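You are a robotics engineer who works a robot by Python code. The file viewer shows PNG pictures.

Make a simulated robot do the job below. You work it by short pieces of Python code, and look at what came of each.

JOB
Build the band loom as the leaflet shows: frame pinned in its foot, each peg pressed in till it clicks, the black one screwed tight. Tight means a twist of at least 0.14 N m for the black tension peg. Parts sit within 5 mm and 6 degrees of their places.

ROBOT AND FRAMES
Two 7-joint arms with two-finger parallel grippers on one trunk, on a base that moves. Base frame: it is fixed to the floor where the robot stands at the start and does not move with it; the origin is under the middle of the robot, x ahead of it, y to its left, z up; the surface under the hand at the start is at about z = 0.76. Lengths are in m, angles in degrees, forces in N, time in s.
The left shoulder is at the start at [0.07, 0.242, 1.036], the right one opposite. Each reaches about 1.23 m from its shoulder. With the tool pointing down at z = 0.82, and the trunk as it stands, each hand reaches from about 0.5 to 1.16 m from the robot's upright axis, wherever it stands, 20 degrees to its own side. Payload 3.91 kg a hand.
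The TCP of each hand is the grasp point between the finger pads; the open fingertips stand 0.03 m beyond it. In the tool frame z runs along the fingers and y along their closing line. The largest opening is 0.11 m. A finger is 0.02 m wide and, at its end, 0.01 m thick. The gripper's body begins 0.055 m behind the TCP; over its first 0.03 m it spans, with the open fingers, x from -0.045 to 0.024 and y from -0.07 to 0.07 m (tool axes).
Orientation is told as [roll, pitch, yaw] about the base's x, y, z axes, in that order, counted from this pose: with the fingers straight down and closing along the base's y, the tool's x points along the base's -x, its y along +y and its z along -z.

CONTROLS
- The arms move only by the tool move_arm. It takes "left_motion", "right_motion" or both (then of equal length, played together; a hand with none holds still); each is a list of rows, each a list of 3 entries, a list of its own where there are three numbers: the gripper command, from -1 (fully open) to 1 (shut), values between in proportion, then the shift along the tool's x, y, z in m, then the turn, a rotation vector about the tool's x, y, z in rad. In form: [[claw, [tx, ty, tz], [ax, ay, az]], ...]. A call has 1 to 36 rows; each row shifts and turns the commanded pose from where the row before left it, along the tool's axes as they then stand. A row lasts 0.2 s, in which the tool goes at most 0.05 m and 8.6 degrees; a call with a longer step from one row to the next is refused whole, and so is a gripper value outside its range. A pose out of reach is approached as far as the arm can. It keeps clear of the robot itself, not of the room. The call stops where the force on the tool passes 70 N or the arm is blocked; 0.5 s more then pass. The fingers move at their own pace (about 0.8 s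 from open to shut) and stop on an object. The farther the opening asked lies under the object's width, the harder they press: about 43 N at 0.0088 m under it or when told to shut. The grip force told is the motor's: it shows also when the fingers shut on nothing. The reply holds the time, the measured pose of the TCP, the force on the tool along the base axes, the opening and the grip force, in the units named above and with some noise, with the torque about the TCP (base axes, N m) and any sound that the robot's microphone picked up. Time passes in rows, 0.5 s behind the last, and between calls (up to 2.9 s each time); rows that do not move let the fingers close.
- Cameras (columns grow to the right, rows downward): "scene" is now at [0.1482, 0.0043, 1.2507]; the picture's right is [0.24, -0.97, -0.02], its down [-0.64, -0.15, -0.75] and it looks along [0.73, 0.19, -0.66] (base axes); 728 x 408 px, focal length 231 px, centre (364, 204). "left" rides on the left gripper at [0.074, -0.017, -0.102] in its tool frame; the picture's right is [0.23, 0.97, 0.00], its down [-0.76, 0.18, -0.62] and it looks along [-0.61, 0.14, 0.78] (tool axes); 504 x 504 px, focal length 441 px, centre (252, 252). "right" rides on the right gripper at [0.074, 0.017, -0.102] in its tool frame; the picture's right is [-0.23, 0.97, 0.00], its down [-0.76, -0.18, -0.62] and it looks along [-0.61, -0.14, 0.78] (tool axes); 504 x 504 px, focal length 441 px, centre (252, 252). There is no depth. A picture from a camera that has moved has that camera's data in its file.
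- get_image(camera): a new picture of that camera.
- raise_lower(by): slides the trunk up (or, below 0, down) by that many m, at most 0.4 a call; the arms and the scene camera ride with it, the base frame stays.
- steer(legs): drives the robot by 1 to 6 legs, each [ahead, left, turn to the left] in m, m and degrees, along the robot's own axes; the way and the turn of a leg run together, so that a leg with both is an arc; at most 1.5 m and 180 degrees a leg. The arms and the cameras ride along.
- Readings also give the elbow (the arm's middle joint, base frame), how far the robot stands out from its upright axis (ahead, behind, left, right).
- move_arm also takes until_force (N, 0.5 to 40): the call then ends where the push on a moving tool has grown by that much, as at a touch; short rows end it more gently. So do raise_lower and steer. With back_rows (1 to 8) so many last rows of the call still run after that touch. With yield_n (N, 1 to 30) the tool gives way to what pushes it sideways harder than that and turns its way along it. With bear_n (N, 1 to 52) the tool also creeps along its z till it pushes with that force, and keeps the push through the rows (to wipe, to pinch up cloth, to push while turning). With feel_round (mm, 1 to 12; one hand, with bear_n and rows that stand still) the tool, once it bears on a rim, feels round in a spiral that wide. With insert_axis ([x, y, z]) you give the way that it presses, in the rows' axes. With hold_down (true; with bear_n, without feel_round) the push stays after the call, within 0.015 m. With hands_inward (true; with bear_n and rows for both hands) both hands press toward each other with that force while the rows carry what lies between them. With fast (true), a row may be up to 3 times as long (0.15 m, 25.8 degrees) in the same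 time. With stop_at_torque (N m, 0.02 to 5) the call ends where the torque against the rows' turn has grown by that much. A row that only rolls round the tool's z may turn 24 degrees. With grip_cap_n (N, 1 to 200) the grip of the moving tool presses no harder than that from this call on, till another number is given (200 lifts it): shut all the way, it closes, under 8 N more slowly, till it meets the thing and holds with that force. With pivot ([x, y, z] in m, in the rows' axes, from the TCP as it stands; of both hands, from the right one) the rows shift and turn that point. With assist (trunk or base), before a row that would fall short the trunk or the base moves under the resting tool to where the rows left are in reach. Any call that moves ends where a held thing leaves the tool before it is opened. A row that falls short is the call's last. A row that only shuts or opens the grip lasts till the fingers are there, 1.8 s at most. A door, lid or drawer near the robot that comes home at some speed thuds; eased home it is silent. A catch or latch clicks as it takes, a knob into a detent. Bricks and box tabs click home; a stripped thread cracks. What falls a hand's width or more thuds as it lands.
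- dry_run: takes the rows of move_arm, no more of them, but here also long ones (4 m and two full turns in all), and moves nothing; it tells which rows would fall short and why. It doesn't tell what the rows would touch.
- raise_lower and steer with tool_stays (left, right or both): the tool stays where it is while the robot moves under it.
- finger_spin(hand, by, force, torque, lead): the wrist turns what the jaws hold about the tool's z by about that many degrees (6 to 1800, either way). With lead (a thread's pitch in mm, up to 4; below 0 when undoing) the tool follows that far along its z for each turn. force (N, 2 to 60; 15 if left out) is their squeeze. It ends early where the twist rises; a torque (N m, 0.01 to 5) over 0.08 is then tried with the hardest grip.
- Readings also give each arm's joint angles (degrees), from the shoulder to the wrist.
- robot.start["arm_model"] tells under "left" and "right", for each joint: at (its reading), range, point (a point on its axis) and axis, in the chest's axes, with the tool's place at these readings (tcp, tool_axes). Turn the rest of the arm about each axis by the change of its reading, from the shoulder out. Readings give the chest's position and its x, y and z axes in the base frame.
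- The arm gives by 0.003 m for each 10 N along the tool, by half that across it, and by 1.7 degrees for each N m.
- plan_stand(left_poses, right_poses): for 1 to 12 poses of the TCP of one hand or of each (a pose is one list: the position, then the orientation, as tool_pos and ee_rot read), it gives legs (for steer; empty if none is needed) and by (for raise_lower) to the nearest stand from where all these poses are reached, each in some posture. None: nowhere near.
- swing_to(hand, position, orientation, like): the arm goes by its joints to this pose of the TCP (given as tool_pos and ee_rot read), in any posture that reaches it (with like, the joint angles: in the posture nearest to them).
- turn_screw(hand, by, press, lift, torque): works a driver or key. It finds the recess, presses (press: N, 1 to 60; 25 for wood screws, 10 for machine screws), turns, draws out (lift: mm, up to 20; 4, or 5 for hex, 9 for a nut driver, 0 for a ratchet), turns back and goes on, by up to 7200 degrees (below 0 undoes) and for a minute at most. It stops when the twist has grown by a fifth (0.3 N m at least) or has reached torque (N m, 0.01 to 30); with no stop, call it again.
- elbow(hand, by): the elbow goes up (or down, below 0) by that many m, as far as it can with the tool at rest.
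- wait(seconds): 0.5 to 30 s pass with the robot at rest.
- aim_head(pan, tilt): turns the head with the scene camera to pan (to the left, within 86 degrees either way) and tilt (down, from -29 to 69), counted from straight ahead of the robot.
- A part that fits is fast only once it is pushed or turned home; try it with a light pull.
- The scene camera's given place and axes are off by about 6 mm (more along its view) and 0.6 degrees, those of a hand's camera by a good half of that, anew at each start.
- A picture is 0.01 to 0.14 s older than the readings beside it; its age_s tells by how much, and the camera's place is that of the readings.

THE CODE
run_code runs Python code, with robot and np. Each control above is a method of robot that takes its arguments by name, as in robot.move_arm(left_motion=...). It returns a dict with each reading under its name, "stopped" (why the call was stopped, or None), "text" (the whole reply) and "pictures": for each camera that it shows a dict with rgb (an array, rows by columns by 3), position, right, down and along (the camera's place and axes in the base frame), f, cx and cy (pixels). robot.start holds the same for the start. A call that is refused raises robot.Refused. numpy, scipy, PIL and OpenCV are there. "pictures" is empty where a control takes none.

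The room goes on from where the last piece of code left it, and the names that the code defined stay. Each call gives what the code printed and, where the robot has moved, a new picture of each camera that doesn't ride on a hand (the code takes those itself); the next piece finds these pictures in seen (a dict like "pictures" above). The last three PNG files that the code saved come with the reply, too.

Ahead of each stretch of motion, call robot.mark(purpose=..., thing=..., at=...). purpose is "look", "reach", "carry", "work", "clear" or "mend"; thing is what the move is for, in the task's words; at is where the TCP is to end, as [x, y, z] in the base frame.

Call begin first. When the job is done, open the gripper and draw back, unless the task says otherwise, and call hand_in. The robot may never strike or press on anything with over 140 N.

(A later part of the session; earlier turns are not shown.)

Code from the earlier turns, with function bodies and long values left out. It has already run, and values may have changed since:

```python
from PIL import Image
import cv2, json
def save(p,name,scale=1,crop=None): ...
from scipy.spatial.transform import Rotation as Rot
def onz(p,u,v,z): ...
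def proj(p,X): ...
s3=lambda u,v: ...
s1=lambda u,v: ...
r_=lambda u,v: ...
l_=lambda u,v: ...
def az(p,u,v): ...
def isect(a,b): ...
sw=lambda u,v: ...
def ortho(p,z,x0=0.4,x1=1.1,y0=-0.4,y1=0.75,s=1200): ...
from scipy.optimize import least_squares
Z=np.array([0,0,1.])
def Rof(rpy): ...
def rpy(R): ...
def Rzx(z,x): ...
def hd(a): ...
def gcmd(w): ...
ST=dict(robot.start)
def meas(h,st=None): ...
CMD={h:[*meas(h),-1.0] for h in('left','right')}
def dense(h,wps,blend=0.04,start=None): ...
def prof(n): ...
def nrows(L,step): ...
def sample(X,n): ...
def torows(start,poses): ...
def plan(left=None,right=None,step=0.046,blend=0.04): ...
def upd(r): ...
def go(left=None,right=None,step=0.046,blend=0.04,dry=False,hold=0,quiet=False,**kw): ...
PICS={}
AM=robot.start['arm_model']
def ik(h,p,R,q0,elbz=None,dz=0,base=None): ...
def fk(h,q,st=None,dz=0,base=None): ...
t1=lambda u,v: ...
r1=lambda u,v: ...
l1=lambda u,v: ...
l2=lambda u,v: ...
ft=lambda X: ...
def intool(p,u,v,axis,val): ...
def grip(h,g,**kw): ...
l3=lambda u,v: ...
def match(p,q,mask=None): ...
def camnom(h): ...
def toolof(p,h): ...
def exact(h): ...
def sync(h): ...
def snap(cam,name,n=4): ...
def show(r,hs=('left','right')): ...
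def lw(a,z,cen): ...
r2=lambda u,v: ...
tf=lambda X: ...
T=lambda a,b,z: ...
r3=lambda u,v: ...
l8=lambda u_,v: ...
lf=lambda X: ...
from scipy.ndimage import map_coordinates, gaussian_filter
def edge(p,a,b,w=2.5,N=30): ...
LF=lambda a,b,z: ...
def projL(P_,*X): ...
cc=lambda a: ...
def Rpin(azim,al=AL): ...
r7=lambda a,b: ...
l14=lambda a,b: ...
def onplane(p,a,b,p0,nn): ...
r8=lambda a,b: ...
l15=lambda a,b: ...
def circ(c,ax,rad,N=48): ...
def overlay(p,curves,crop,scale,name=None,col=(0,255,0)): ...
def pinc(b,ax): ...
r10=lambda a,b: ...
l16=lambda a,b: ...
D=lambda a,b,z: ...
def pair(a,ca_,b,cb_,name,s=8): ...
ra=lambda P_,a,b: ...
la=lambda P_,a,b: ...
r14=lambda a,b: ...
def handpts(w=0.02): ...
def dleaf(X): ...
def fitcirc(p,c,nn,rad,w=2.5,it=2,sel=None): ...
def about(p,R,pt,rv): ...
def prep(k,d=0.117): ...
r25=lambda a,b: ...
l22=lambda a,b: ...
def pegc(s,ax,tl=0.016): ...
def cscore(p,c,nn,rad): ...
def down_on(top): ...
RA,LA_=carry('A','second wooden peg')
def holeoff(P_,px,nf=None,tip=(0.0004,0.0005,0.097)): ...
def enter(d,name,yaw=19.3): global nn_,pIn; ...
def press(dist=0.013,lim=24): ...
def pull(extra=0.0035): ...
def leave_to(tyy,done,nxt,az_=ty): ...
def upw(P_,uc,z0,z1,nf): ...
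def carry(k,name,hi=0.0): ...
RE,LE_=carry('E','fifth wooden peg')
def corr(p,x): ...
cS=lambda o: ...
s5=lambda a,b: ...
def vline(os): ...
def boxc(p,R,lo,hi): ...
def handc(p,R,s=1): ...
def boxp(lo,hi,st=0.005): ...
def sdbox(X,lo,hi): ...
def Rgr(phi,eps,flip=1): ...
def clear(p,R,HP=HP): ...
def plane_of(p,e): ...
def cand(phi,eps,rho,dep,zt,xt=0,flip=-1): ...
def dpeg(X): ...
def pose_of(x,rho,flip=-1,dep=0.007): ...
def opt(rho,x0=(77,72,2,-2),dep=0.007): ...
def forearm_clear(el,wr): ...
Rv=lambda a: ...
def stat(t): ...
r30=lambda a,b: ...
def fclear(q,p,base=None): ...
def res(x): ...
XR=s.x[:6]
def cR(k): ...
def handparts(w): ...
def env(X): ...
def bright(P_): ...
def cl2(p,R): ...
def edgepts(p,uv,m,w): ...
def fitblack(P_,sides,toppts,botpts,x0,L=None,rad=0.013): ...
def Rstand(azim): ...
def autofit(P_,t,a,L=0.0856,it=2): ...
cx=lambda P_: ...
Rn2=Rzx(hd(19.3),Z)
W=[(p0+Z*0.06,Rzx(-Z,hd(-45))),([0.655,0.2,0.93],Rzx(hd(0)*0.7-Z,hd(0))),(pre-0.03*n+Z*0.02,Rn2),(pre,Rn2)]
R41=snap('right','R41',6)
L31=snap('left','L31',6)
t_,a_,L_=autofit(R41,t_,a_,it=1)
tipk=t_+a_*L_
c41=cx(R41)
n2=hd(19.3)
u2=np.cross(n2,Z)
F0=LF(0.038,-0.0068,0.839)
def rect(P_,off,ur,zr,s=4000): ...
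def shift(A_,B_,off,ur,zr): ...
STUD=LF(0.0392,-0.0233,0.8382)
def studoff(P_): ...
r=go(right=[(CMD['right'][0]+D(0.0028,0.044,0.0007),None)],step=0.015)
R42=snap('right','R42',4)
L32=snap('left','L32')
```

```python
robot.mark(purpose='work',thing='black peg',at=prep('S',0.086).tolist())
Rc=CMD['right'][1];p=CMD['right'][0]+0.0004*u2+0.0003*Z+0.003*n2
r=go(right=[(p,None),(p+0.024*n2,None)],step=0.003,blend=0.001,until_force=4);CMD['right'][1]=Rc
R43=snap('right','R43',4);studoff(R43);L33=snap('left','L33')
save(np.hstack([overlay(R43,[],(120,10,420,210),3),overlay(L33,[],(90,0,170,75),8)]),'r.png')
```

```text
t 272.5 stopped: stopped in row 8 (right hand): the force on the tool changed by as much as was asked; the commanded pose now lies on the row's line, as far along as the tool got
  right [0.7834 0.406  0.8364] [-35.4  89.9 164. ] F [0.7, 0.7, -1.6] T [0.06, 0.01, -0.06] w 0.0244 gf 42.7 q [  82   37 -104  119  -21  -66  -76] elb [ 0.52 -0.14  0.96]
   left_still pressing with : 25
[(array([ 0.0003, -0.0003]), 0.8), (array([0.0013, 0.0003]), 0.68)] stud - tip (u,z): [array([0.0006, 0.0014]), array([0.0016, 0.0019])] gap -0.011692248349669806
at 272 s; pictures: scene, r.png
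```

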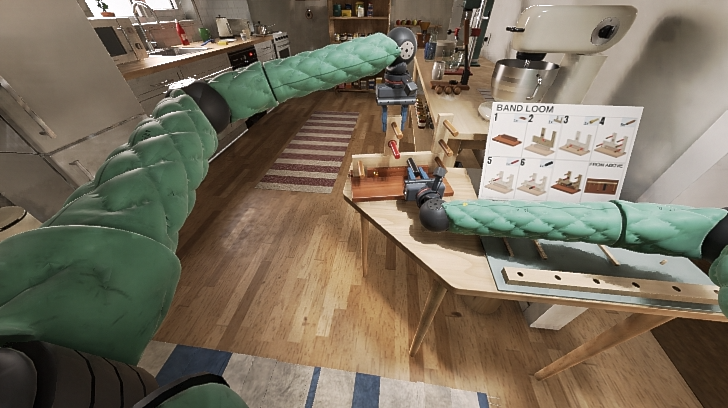

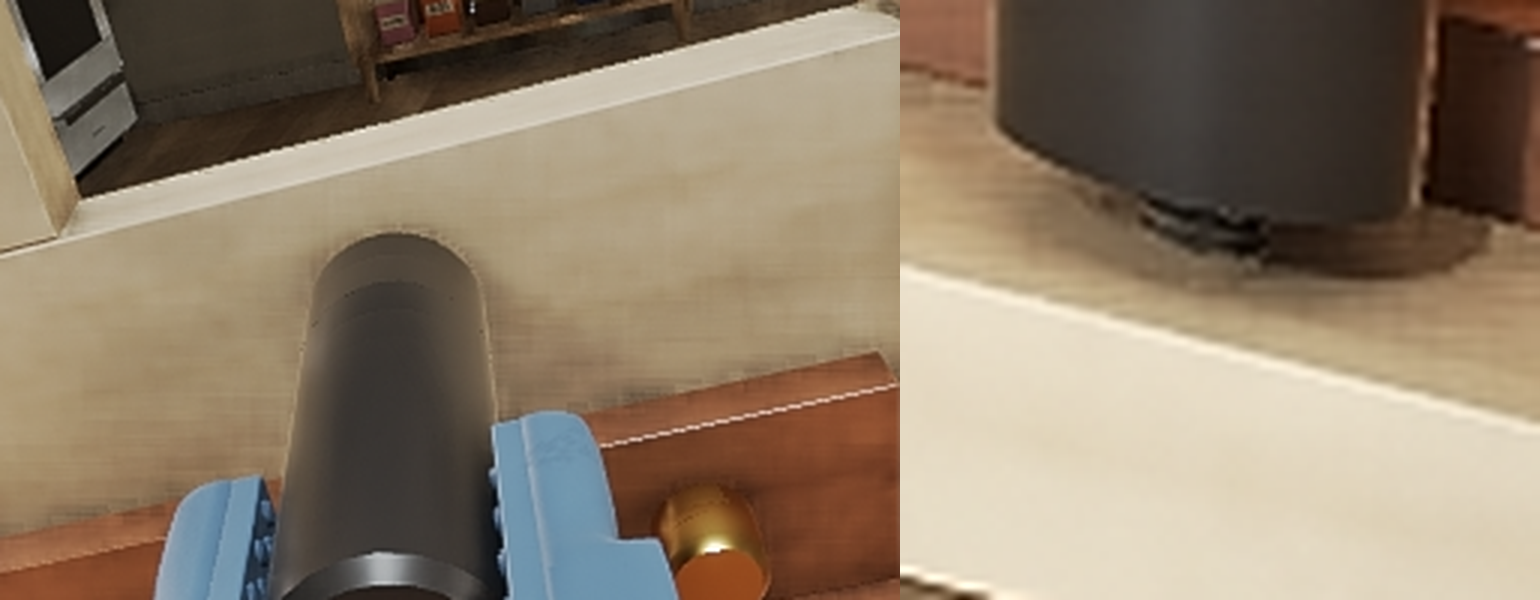

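```python
ROLL=0.0
def axial(r):
    return round(float(np.array(r['right_wrist_torque'])@n2),3),np.round([np.array(r['right_force'])@v for v in(u2,n2,Z)],1)
def rollnow():
    R=exact('right')[1];return float(np.degrees(np.arctan2(R[:,0]@u2,R[2,0])))
def gapL():
    P_=snap('left','gap',3);g=P_['rgb'].mean(2)[:,108:114].mean(1);d=gaussian_filter(g,0.7,order=1);i=int(np.argmax(d[5:60]))+5
    return round(i+0.5*(d[i-1]-d[i+1])/(d[i-1]-2*d[i]+d[i+1]),2)
def turn(to,rate=23,push=0.0,pitch=0.00125,**kw):
    global ROLL
    k=int(np.ceil(abs(to-ROLL)/rate));a=np.radians(to-ROLL)/k;dz=((to-ROLL)/360*pitch+push)/k
    r=robot.move_arm(right_motion=[[1,[0,0,dz],[0,0,a]]]*k,**kw);upd(r);ROLL=rollnow() if r['stopped'] else to
    print('t',r['time'],r['stopped'],r.get('heard'),'roll',round(rollnow(),1),'twist,F',axial(r),'gf',r['right_finger_force'],'tcp',lf(exact('right')[0]),'edge row',gapL());return r
print(gapL())
r=go(right=[(CMD['right'][0]+0.0007*Z+0.0004*u2+0.0008*n2,None)],step=0.002,grip_cap_n=10,quiet=True);print(axial(r))
try:r=turn(95,stop_at_torque=0.12)
except robot.Refused as e:
    print(e)
R44=snap('right','R44',3)
save(np.hstack([overlay(R44,[],(100,10,400,310),2),overlay(PICS['gap'],[],(90,0,170,75),8)]),'r.png')
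```

```text
37.76
(-0.018, array([-4.3, -0.7, -7.1]))
t 274.5 stopped in row 5 (right hand): the arm was blocked (forearm on something outside); the commanded pose is now the measured one None roll 54.0 twist,F (-0.0, array([-0. , -3.1, -6.4])) gf 10.3 tcp [ 0.0409 -0.0935  0.8408] edge row 37.43
at 275 s; hardest press of base, trunk or arm so far: 48 N; pictures: scene, r.png
```

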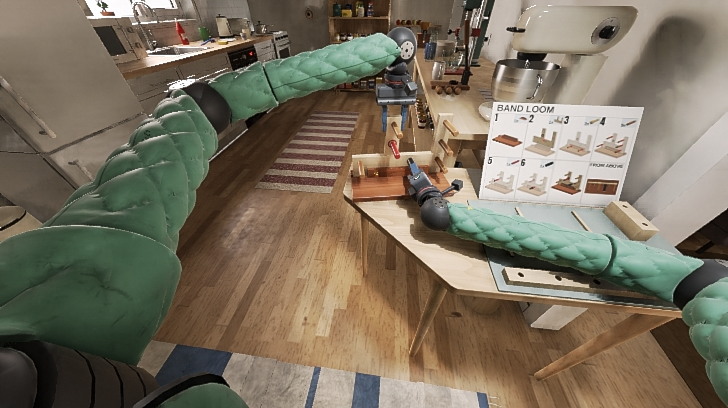

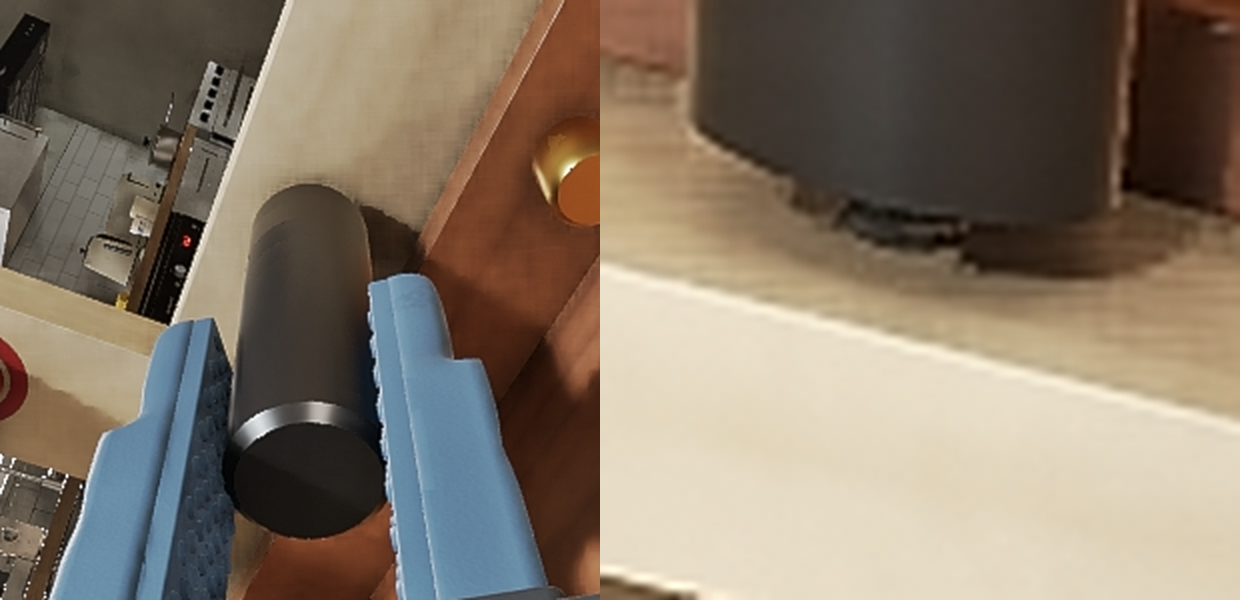

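```python
print(ST.keys() if isinstance(ST,dict) else type(ST))
r=robot.get_image(camera='scene')
print(r['text'])
save(r['pictures']['scene'],'s.png',2)
```

```text
dict_keys(['stopped', 'text', 'time', 'left_tool_pos', 'left_ee_rot', 'left_force', 'left_wrist_torque', 'left_gripper_width', 'left_finger_force', 'left_joint angles', 'left_elbow', 'right_tool_pos', 'right_ee_rot', 'right_force', 'right_wrist_torque', 'right_gripper_width', 'right_finger_force', 'right_joint angles', 'right_elbow', 'trunk travel left (down, up)', 'robot x, y, heading', 'stands out', 'chest position', 'chest axes', 'head pan, tilt', 'pictures', 'arm_model', "left joints allow a turn about the tool's z of", 'left_mean force', 'right_mean force', 'stops so far', 'stopped in row 1 (left hand)', 'stopped in row 8 (left hand)', "right joints allow a turn about the tool's z of", 'stopped in row 10 (right hand)', 'stopped in row 8 (right hand)', 'stopped in row 5 (right hand)', 'stopped in row 14 (right hand)', 'left_still pressing with', 'stopped in row 4 (right hand)', 'stopped in row 3 (right hand)', 'stopped in row 7 (right hand)', 'heard', 'stopped in row 6 (right hand)', 'the right forearm leant on something, up to 53 N', 'hardest press of base, trunk or arm so far'])
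taken
at 275 s; hardest press of base, trunk or arm so far: 48 N; pictures: s.png
```

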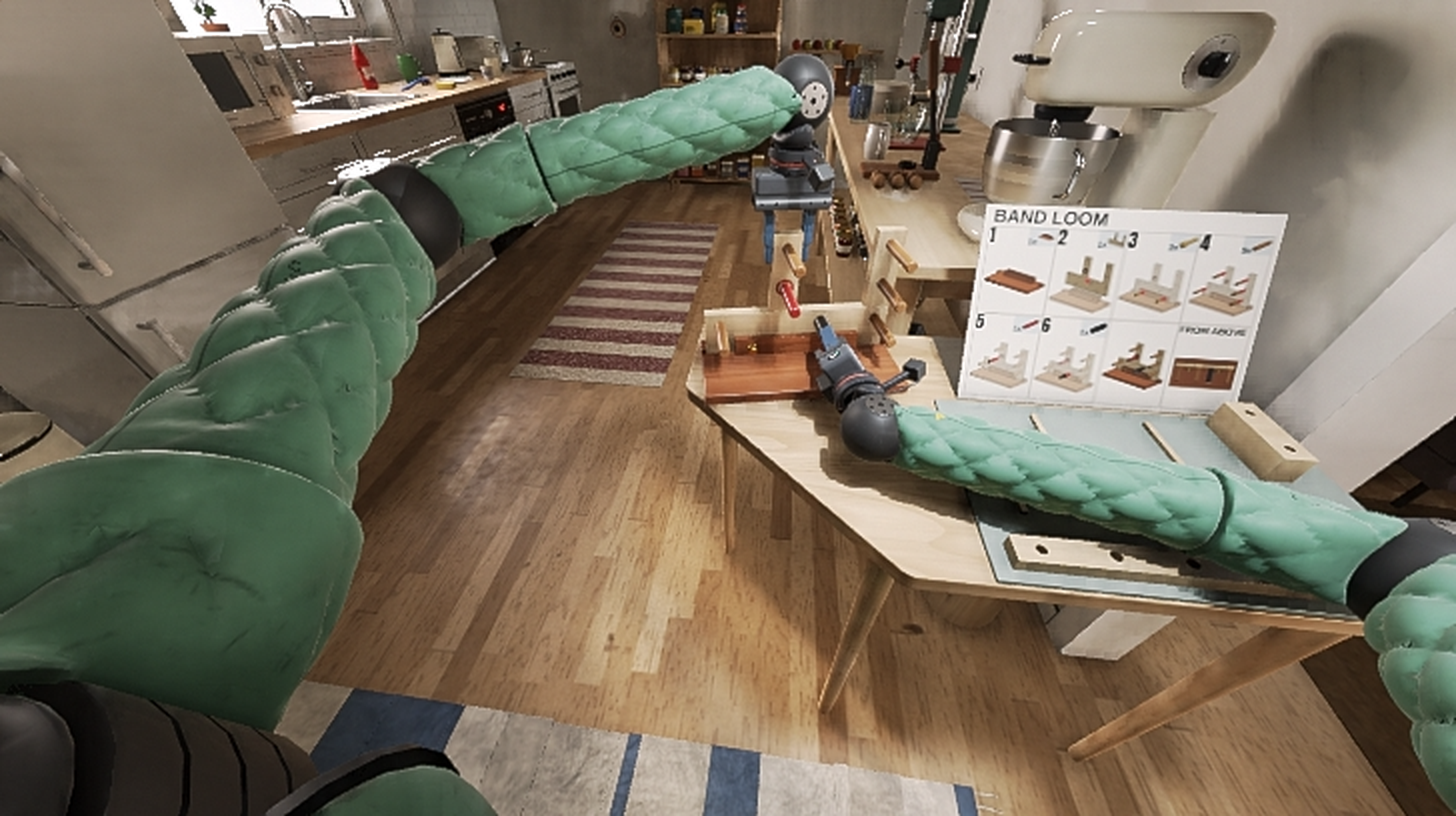

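```python
p,R=exact('right');q=ST['right_joint angles']
for ez in (0.86,1.0,1.1,1.2,1.3):
    print(ez,ik('right',p,R,q,elbz=ez))
robot.mark(purpose='mend',thing='black tension peg',at=[float(x) for x in p])
r=robot.elbow(hand='right',by=0.25);upd(r);show(r);print(axial(r),lf(exact('right')[0]),rollnow())
pl=snap('left','bl1');save(pl,'l.png',8,(90,0,170,75))
pr=snap('right','br1');save(pr,'r.png',2)
```

```text
0.86 (array([ 68.,  38., -86., 119., -22., -61., -35.]), 0.0, array([ 0.49, -0.14,  0.86]))
1.0 (array([  88.,   36., -110.,  119.,  -21.,  -68.,  -17.]), 0.0, array([ 0.54, -0.13,  1.  ]))
1.1 (array([ 101.,   30., -125.,  119.,  -18.,  -72.,   -3.]), 0.0, array([ 0.56, -0.08,  1.1 ]))
1.2 (array([ 113.,   20., -140.,  119.,  -15.,  -77.,   12.]), 0.0, array([ 0.57, -0.  ,  1.2 ]))
1.3 (array([ 118.,   14., -147.,  119.,  -12.,  -79.,   21.]), 0.0, array([0.56, 0.05, 1.25]))
t 276.7 stopped: None
  left [0.8538 0.5033 0.9765] [-0.  -0.4 19.6] F [0.2, 2.9, -0.6] T [-0.09, 0.06, 0.04] w 0.0447 gf 43.4 q [  95   32  -82   88   93 -100   77] elb [0.55 0.89 1.08]
  right [0.785  0.4047 0.8407] [-90.3  35.8 109.2] F [-0.1, -1.1, 0.4] T [0.03, -0.04, -0.01] w 0.0247 gf 10.4 q [ 101   30 -126  120  -18  -73   -3] elb [ 0.55 -0.08  1.1 ]
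   the right forearm leant on something, up to 50 N : 
   hardest press of base, trunk or arm so far : 49 N
(0.015, array([ 1. , -0.5,  0.4])) [ 0.0405 -0.0953  0.8407] 54.19400753191571
at 277 s; hardest press of base, trunk or arm so far: 49 N; pictures: scene, l.png, r.png
```

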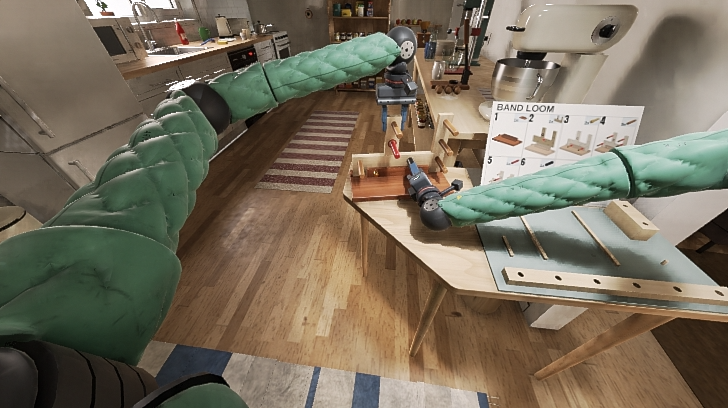

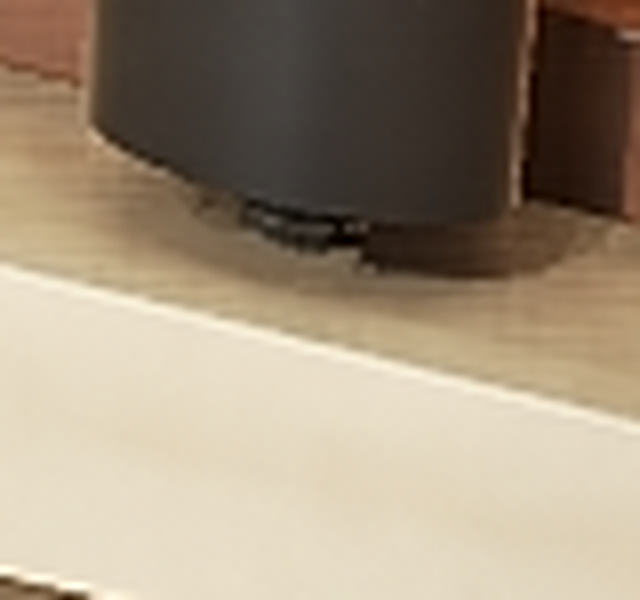

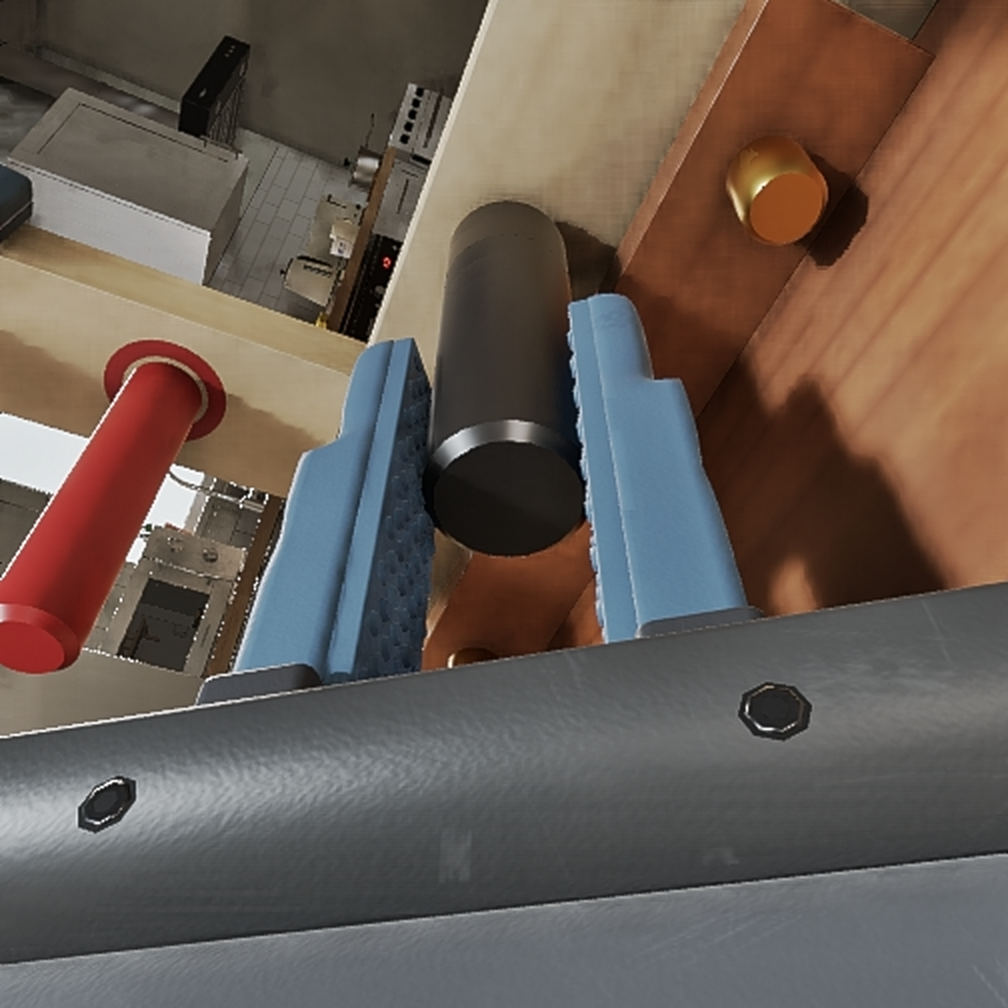

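```python
print([k for k in PICS][-12:])
save(pl,'l.png',2)
def simroll(q,R0,p0,deg,n=40):
    q=np.array(q,float);lo,hi=np.array(AM['right']['range']).T
    for i in range(n):
        a,B,pts=fk('right',q);J=np.zeros((6,7))
        for j in range(7):
            qq=q.copy();qq[j]+=0.01;a2,B2,_=fk('right',qq);J[:3,j]=(a2-a)/0.01;J[3:,j]=cv2.Rodrigues(B2@B.T)[0].ravel()/0.01
        Rt=R0@Rot.from_euler('z',deg*(i+1)/n,degrees=True).as_matrix()
        e=np.r_[p0-a,cv2.Rodrigues(Rt@B.T)[0].ravel()]
        dq=np.linalg.pinv(J)@e
        bad=(q+dq<lo+2)|(q+dq>hi-2)
        if bad.any():
            J[:,bad]=0;dq=np.linalg.pinv(J)@e
        q+=dq
    return q,fk('right',q)
q=np.array(ST['right_joint angles']);p0,R0,_=fk('right',q);ro=54
for to in (95,0,90,-45,95,-85,95):
    q,(a,B,pts)=simroll(q,R0,p0,to-ro);R0=R0@Rot.from_euler('z',to-ro,degrees=True).as_matrix();ro=to;print(to,q.round(),pts[3].round(2))
```

```text
['R39', 'R40', 'R41', 'L31', 'R42', 'L32', 'R43', 'L33', 'gap', 'R44', 'bl1', 'br1']
95 [  90.   35. -113.  120.  -20.  -69.   26.] [ 0.54 -0.12  1.01]
0 [ 114.   18. -142.  120.  -14.  -78.  -39.] [0.57 0.01 1.21]
90 [  91.   35. -114.  120.  -20.  -69.   22.] [ 0.54 -0.12  1.02]
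-45 [ 116.   16. -145.  120.  -13.  -78.  -82.] [0.57 0.03 1.23]
95 [  80.   38. -100.  120.  -21.  -66.   17.] [ 0.52 -0.14  0.94]
-85 [ 116.   17. -144.  120.  -13.  -78. -122.] [0.57 0.03 1.23]
95 [ 68.  38. -87. 120. -22. -62.   7.] [ 0.49 -0.15  0.86]
at 277 s; hardest press of base, trunk or arm so far: 49 N; pictures: l.png
```

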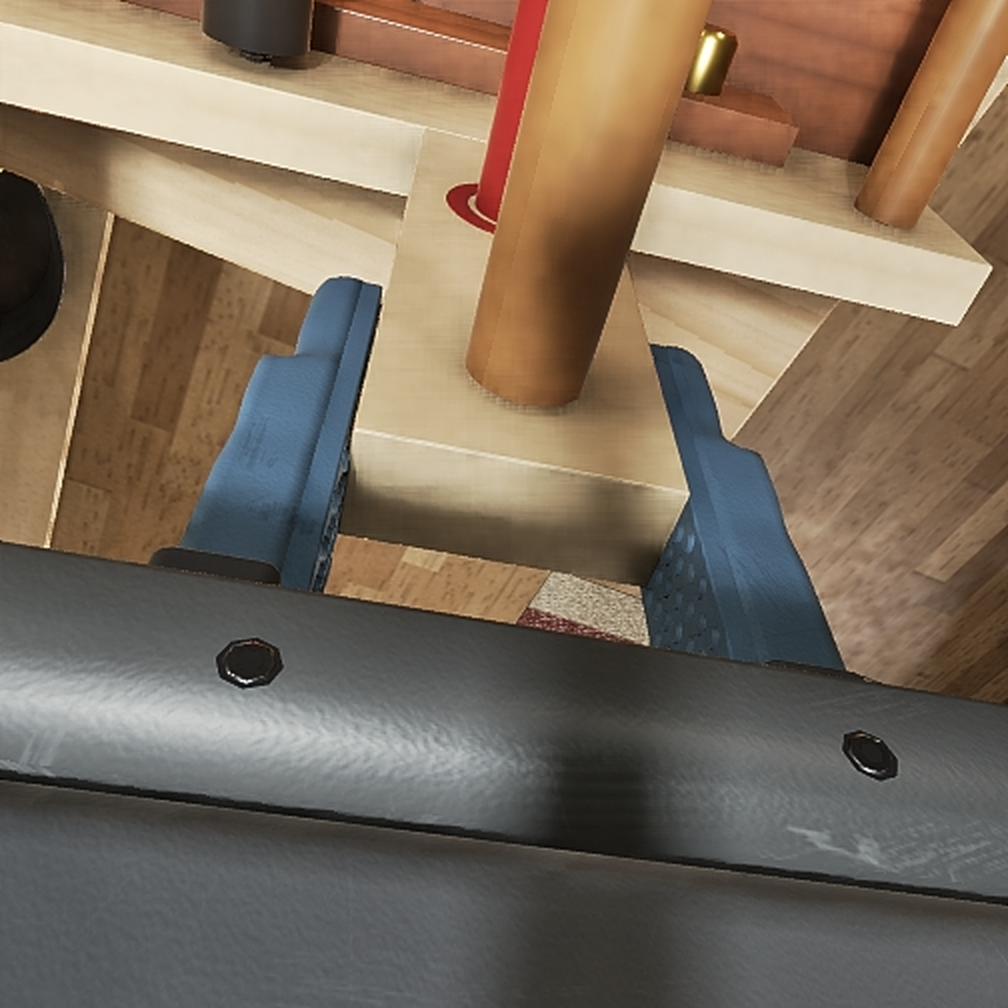

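```python
print(t_,a_)
for nm in ('R42','R43','R44','br1'):
    P=PICS[nm]
    try:
        t1,a1,L1=autofit(P,np.array(t_),np.array(a_),it=3)
        w0=P['tp']+P['tR']@t1;w1=w0+P['tR']@a1*L1
        print(nm,'t',t1.round(4),'a',a1.round(3),'rear',lf(w0),'tip',lf(w1),'tcp',lf(P['tp']))
    except Exception as e: print(nm,e)
P=PICS['br1'];c=corr(P,XR)
def circ3(cen,ax,rad):
    e1=np.cross(ax,[0,0,1.]);e1/=np.linalg.norm(e1);e2=np.cross(ax,e1);th=np.linspace(0,2*np.pi,50)
    return cen+rad*(np.outer(np.cos(th),e1)+np.outer(np.sin(th),e2))
aw=P['tR']@a1
overlay(c,[circ3(w0,aw,0.0111),circ3(w1,aw,0.013)],(170,70,350,300),4,'o.png')
```

```text
[ 0.001  -0.0003 -0.0007] [-0.0091 -0.002   1.    ]
top [-0.001  -0.0007  0.0021] axis deg [0.2495 0.1785] L 0.08529493104853937 rtop 0.011194667140436891 rms 0.08810189233722938 tip [-0.0006 -0.0004  0.0874]
top [-0.0021 -0.0011  0.0037] axis deg [0.8102 0.3836] L 0.0849576401135937 rtop 0.011443197199313741 rms 0.13496733141664666 tip [-0.0009 -0.0005  0.0886]
top [-0.003  -0.0012  0.0048] axis deg [1.0139 0.1865] L 0.08579976860076782 rtop 0.01153147189146663 rms 0.09134619769783245 tip [-0.0015 -0.0009  0.0906]
R42 t [-0.003  -0.0012  0.0048] a [0.018 0.003 1.   ] rear [ 0.0376 -0.1097  0.8342] tip [ 0.0386 -0.0239  0.8357] tcp [ 0.0388 -0.1145  0.8372]
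top [-0.0048 -0.0018  0.0069] axis deg [2.5218 0.6012] L 0.08569234774384775 rtop 0.011854592049534894 rms 0.14361876128987014 tip [-0.001  -0.0009  0.0925]
top [-0.005  -0.0019  0.0071] axis deg [2.6291 0.7164] L 0.08593695244371423 rtop 0.011542674468135497 rms 0.1285651750813437 tip [-0.0011 -0.0008  0.0929]
top [-0.0053 -0.002   0.0074] axis deg [2.8549 0.795 ] L 0.08569862809337696 rtop 0.011511994092449424 rms 0.1063430481844111 tip [-0.0011 -0.0008  0.0929]
R43 t [-0.0053 -0.002   0.0074] a [0.05  0.014 0.999] rear [ 0.0367 -0.0889  0.8311] tip [ 0.0388 -0.0034  0.8353] tcp [ 0.0387 -0.0963  0.8364]
top [-0.001  -0.0008  0.0023] axis deg [0.3566 0.0667] L 0.08454306542460718 rtop 0.011310560721006451 rms 0.4380748012541697 tip [-0.0005 -0.0007  0.0868]
top [-0.0001 -0.0004  0.0011] axis deg [-0.1134 -0.0498] L 0.08512431122631912 rtop 0.010880288853877382 rms 0.18087556844314912 tip [-0.0003 -0.0004  0.0863]
top [ 0.0001 -0.0002  0.0009] axis deg [-0.2635 -0.1028] L 0.08523289555829665 rtop 0.011173827687610513 rms 0.21622481269011423 tip [-0.0003 -0.0004  0.0862]
R44 t [ 0.0001 -0.0002  0.0009] a [-0.005 -0.002  1.   ] rear [ 0.0409 -0.0926  0.8411] tip [ 0.0415 -0.0073  0.8414] tcp [ 0.0409 -0.0935  0.8408]
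top [-0.0008 -0.0006  0.002 ] axis deg [-0.5423 -0.0968] L 0.086707859104253 rtop 0.011323617368092469 rms 0.43630723577298847 tip [-0.0016 -0.0007  0.0887]
top [-0.0015 -0.0007  0.0028] axis deg [ 0.2959 -0.0409] L 0.08444833238000504 rtop 0.011425504491322003 rms 0.2876547992189859 tip [-0.0011 -0.0008  0.0873]
top [-0.0014 -0.0008  0.0025] axis deg [ 0.2489 -0.0425] L 0.08446150953807477 rtop 0.011164954701422453 rms 0.27857729710985246 tip [-0.001  -0.0009  0.087 ]
br1 t [-0.0014 -0.0008  0.0025] a [ 0.004 -0.001  1.   ] rear [ 0.0389 -0.0928  0.8406] tip [ 0.0402 -0.0083  0.8412] tcp [ 0.0405 -0.0953  0.8407]
at 277 s; hardest press of base, trunk or arm so far: 49 N; pictures: r.png, o.png
```

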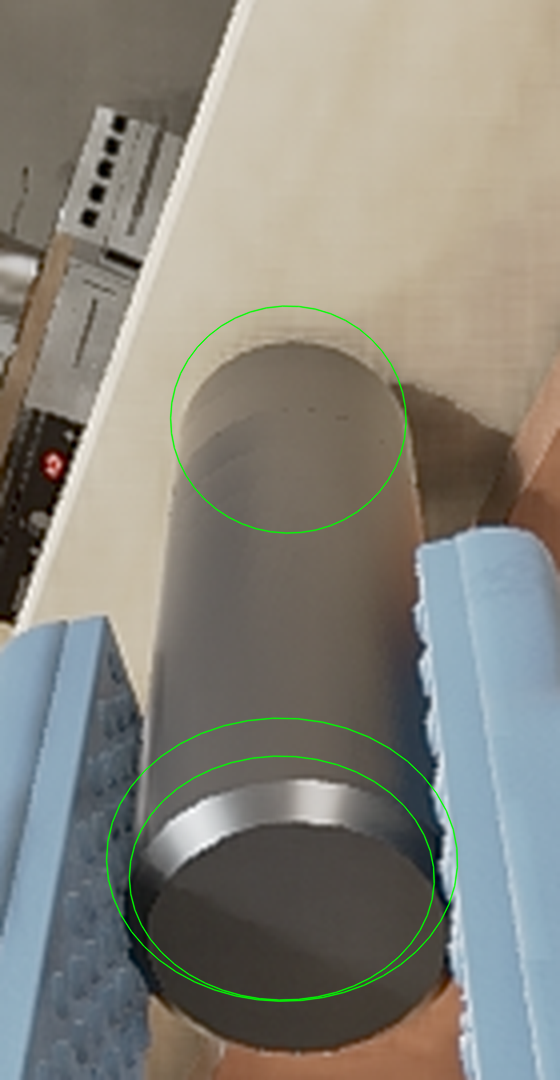

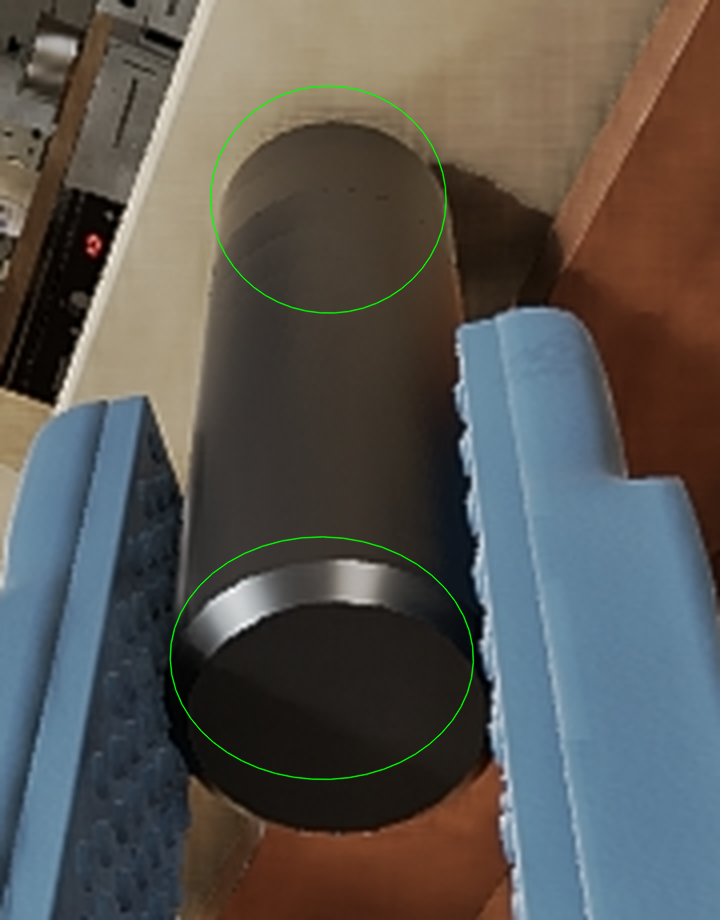

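```python
def guess(P,rear_px,tip_px):
    c=corr(P,XR);tR,tp=P['tR'],P['tp']
    def f(x):
        t=x[:3];a=np.r_[x[3:5],1];a/=np.linalg.norm(a);aw=tR@a
        C0_=proj(c,circ3(tp+tR@t,aw,0.0111));C1_=proj(c,circ3(tp+tR@(t+a*0.0856),aw,0.013))
        return [C0_[:,0].min()-rear_px[0],C0_[:,0].max()-rear_px[1],C0_[:,1].min()-rear_px[2],C0_[:,1].max()-rear_px[3],C1_[:,1].min()-tip_px[1],(C1_[:,0].min()+C1_[:,0].max())/2-tip_px[0],x[3]*20]
    s=least_squares(f,[0,0,0,0,0],x_scale=[1e-3]*3+[1e-2]*2);a=np.r_[s.x[3:5],1];return s.x[:3],a/np.linalg.norm(a)
t1,a1=guess(P,(170+187/4,170+483/4,70+603/4,70+833/4),(170+336/4,70+123/4));print(t1,a1)
t1,a1,L1=autofit(P,t1,a1,it=3)
w0=P['tp']+P['tR']@t1;aw=P['tR']@a1;w1=w0+aw*L1
print('t',t1.round(4),'a',a1.round(3),'rear',lf(w0),'tip',lf(w1),'tcp',lf(P['tp']))
for nm in ('R42','R43'):
    Q=PICS[nm];t2,a2,L2=autofit(Q,np.array([0.001,-0.0003,-0.0007 if nm=='R42' else -0.003]),np.array(a_),it=1)
    print(nm,t2,a2)
im=np.hstack([np.array(Image.fromarray(PICS[n_]['rgb'].astype(np.uint8)).crop((170,70,350,300)).resize((540,690),Image.LANCZOS)) for n_ in ('R42','R43','br1')]);save(im,'o.png')
```

```text
[-0.0065 -0.001   0.0018] [0.0151 0.0006 0.9999]
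top [-0.0094 -0.0017  0.0054] axis deg [2.6177 0.5046] L 0.08453355782608626 rtop 0.011910323616245139 rms 0.2985234810366501 tip [-0.0055 -0.001   0.0899]
top [-0.0076 -0.0013  0.003 ] axis deg [1.5635 0.1555] L 0.0853350057154284 rtop 0.011051769738633416 rms 0.14411321979710365 tip [-0.0052 -0.001   0.0883]
top [-0.0075 -0.0013  0.003 ] axis deg [1.5109 0.1334] L 0.08547122702117695 rtop 0.011367666878147676 rms 0.14602263049441278 tip [-0.0053 -0.0011  0.0885]
t [-0.0075 -0.0013  0.003 ] a [0.026 0.002 1.   ] rear [ 0.0336 -0.0922  0.8374] tip [ 0.0366 -0.0068  0.8389] tcp [ 0.0405 -0.0953  0.8407]
top [-0.0041 -0.0015  0.0063] axis deg [1.4251 0.3177] L 0.08576676791441762 rtop 0.011762270494441505 rms 0.13443939739792812 tip [-0.002  -0.0011  0.0921]
R42 [-0.0041 -0.0015  0.0063] [0.0249 0.0055 0.9997]
top [-0.0021 -0.0011  0.0016] axis deg [1.2343 0.3611] L 0.08670447123329962 rtop 0.012123238263849865 rms 0.41654518235024424 tip [-0.0003 -0.0006  0.0883]
R43 [-0.0021 -0.0011  0.0016] [0.0215 0.0063 0.9997]
at 277 s; hardest press of base, trunk or arm so far: 49 N; pictures: r.png, o.png
```

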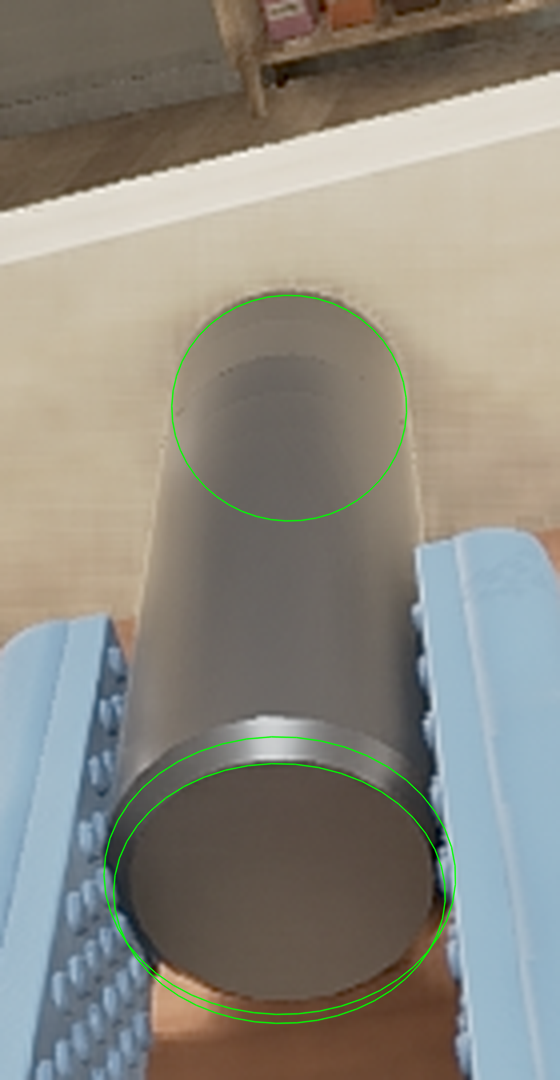

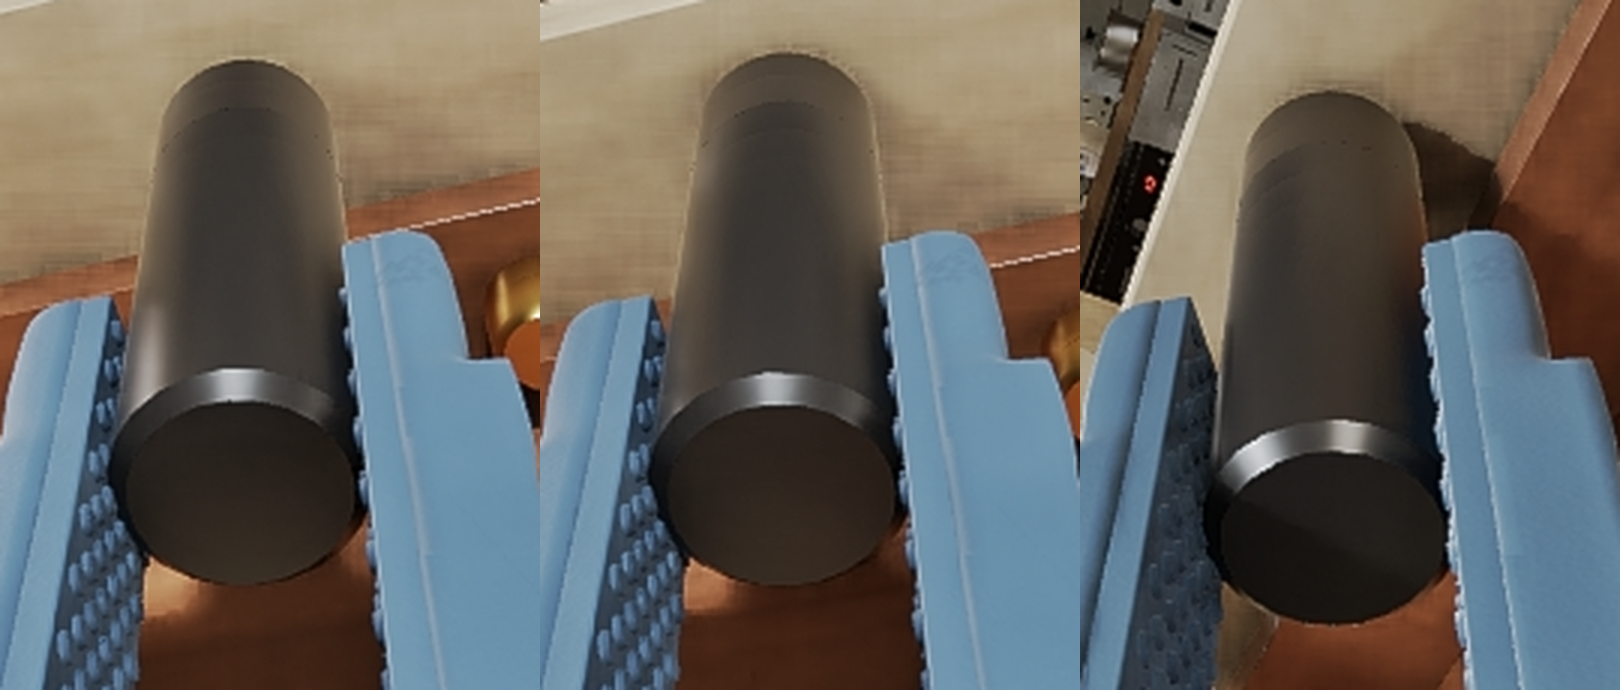

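```python
S=snap('scene','S_b1',8)
save(S,'s.png',8,(340,120,490,250))
save(S,'s2.png',8,(350,20,450,150))
print(S['position'])
```

```text
[0.1484 0.4227 1.2462]
at 277 s; hardest press of base, trunk or arm so far: 49 N; pictures: s.png, s2.png
```

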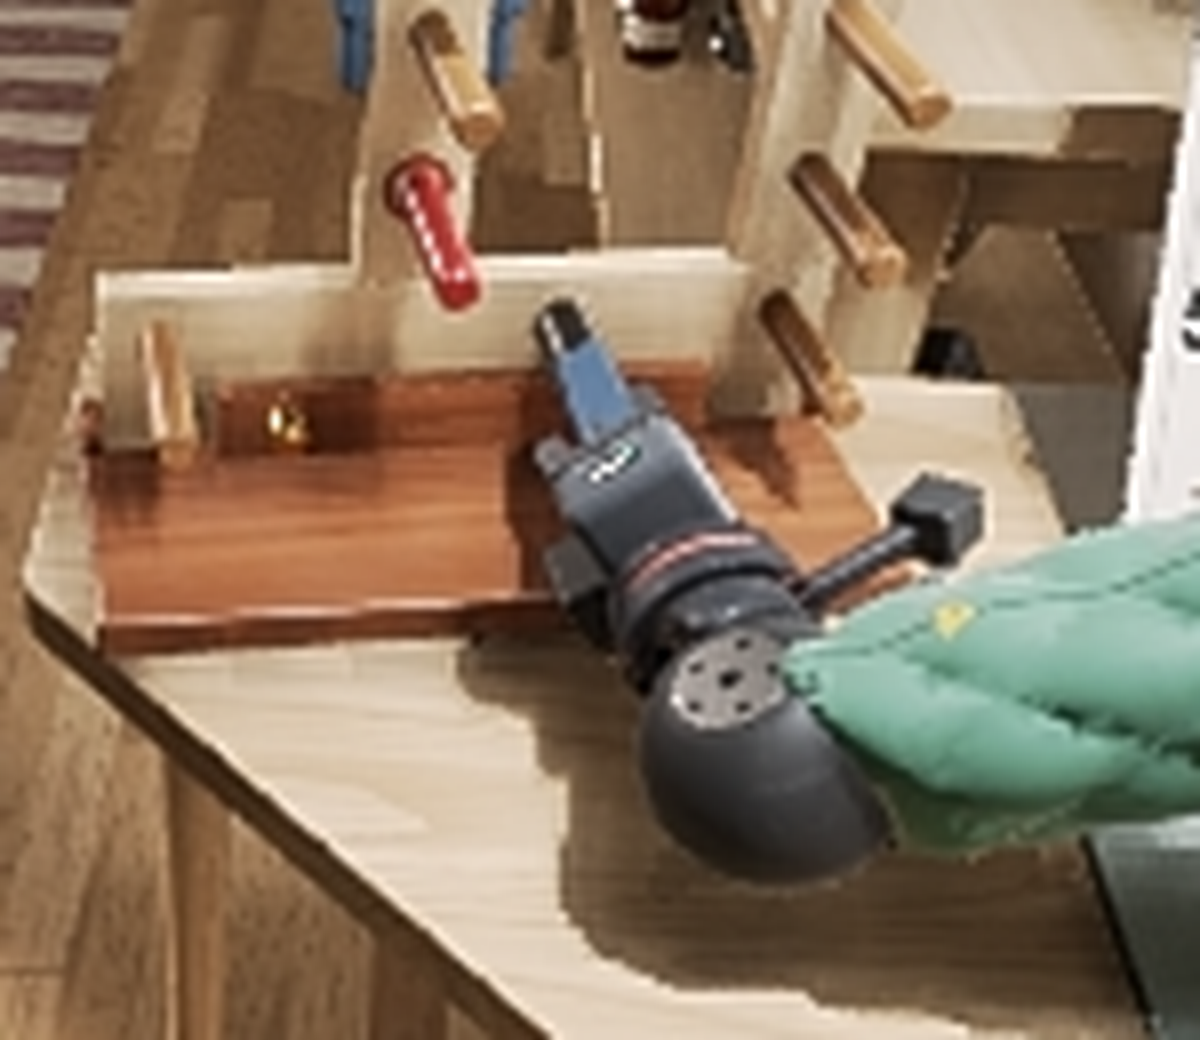

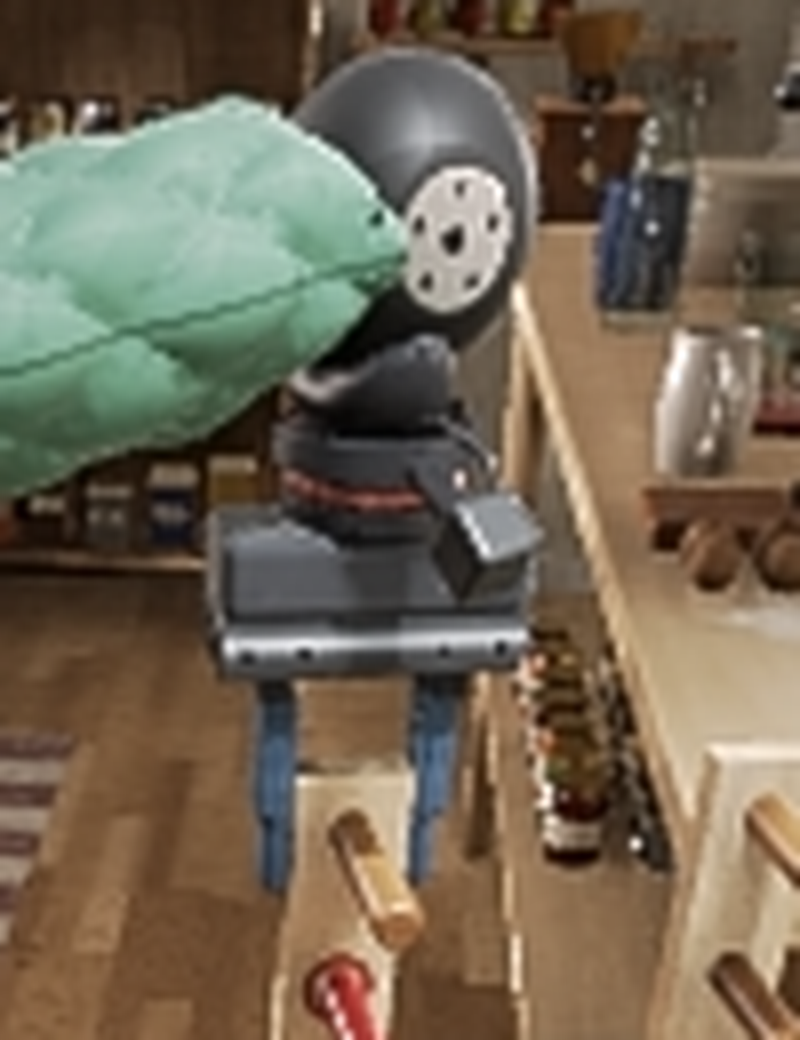

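```python
def onz(c,uv,z):
    d=np.array(c['along'])+np.array(c['right'])*(uv[0]-c['cx'])/c['f']+np.array(c['down'])*(uv[1]-c['cy'])/c['f'];o=np.array(c['position']);return o+d*(z-o[2])/d[2]
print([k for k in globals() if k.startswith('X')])
for cS in (S,):
    for px in ((110,625),(400,608),(530,598)):
        print('foot edge',lf(onz(cS,(340+px[0]/8,120+px[1]/8),0.781)))
    for px in ((240,452),(480,440)):
        print('cheek base',lf(onz(cS,(340+px[0]/8,120+px[1]/8),0.781)))
    print('peg tip top',lf(onz(cS,(340+560/8,120+300/8),0.851)))
```

```text
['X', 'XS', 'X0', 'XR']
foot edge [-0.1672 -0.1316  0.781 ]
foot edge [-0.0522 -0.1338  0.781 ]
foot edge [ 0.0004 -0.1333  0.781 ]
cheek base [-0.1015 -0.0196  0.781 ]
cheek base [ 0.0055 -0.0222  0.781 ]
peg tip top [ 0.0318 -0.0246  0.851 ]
at 277 s; hardest press of base, trunk or arm so far: 49 N; pictures: none, as the robot has not moved
```

```python
def Rroll(deg): return Rn2@Rot.from_euler('z',deg,degrees=True).as_matrix()
sync('right');CMD['right'][2]=1
print('check',np.degrees(np.linalg.norm(cv2.Rodrigues(Rroll(54).T@CMD['right'][1])[0])))
PB=LF(0.0385,-0.0955,0.8372);GO=gcmd(0.036)
robot.mark(purpose='work',thing='black tension peg',at=[float(x) for x in PB])
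p0,R0,_=CMD['right']
seq=[(p0,R0,GO)]+[(p0+(PB-p0)*s,Rroll(54+(-15-54)*s),GO) for s in (0.25,0.5,0.75,1)]
rows=torows(CMD['right'],seq);print(np.round([r_[1]+r_[2] for r_ in rows],4))
try:
    r=robot.move_arm(right_motion=rows)
except robot.Refused as e:
    print('refused',e)
    seq=[(p0,R0,GO)]+[(p0+(PB-p0)*s,Rroll(54+(-15-54)*s),GO) for s in np.linspace(0,1,10)[1:]]
    r=robot.move_arm(right_motion=torows(CMD['right'],seq))
upd(r);CMD['right']=list(seq[-1]);ROLL=-15;show(r);print(axial(r),lf(exact('right')[0]),rollnow())
pl=snap('left','bl2');pr=snap('right','br2');save(pr,'r.png',2)
def gaps(names):
    save(np.hstack([np.array(Image.fromarray(PICS[n_]['rgb'].astype(np.uint8)).crop((95,0,170,60)).resize((600,480),Image.LANCZOS)) for n_ in names]),'l.png')
gaps(['L33','bl1','bl2'])
```

```text
check 0.3178317718577198
[[ 0.      0.      0.      0.      0.      0.    ]
 [-0.0009  0.0004 -0.0001 -0.0035 -0.0027 -0.3045]
 [-0.001   0.0001 -0.0001 -0.      0.     -0.3011]
 [-0.001  -0.0002 -0.0001 -0.      0.     -0.3011]
 [-0.0009 -0.0005 -0.0001  0.     -0.     -0.3011]]
t 278.4 stopped: None
  left [0.8538 0.5032 0.9764] [-0.  -0.4 19.6] F [0.7, -0.8, 0.9] T [0.96, 0.43, -0.03] w 0.0447 gf 43.4 q [  95   32  -82   88   93 -100   77] elb [0.55 0.89 1.08]
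  right [0.7838 0.4076 0.8371] [ 89.1  74.9 -71.8] F [-0.3, -0.6, 0.4] T [0.0, 0.04, 0.03] w 0.0357 gf 0.0 q [ 101   29 -126  119  -18  -73  -72] elb [ 0.55 -0.08  1.1 ]
   hardest press of base, trunk or arm so far : 49 N
(0.013, array([ 0.5, -0.5,  0.4])) [ 0.0373 -0.0954  0.8371] -15.118800395666124
at 278 s; hardest press of base, trunk or arm so far: 49 N; pictures: scene, r.png, l.png
```

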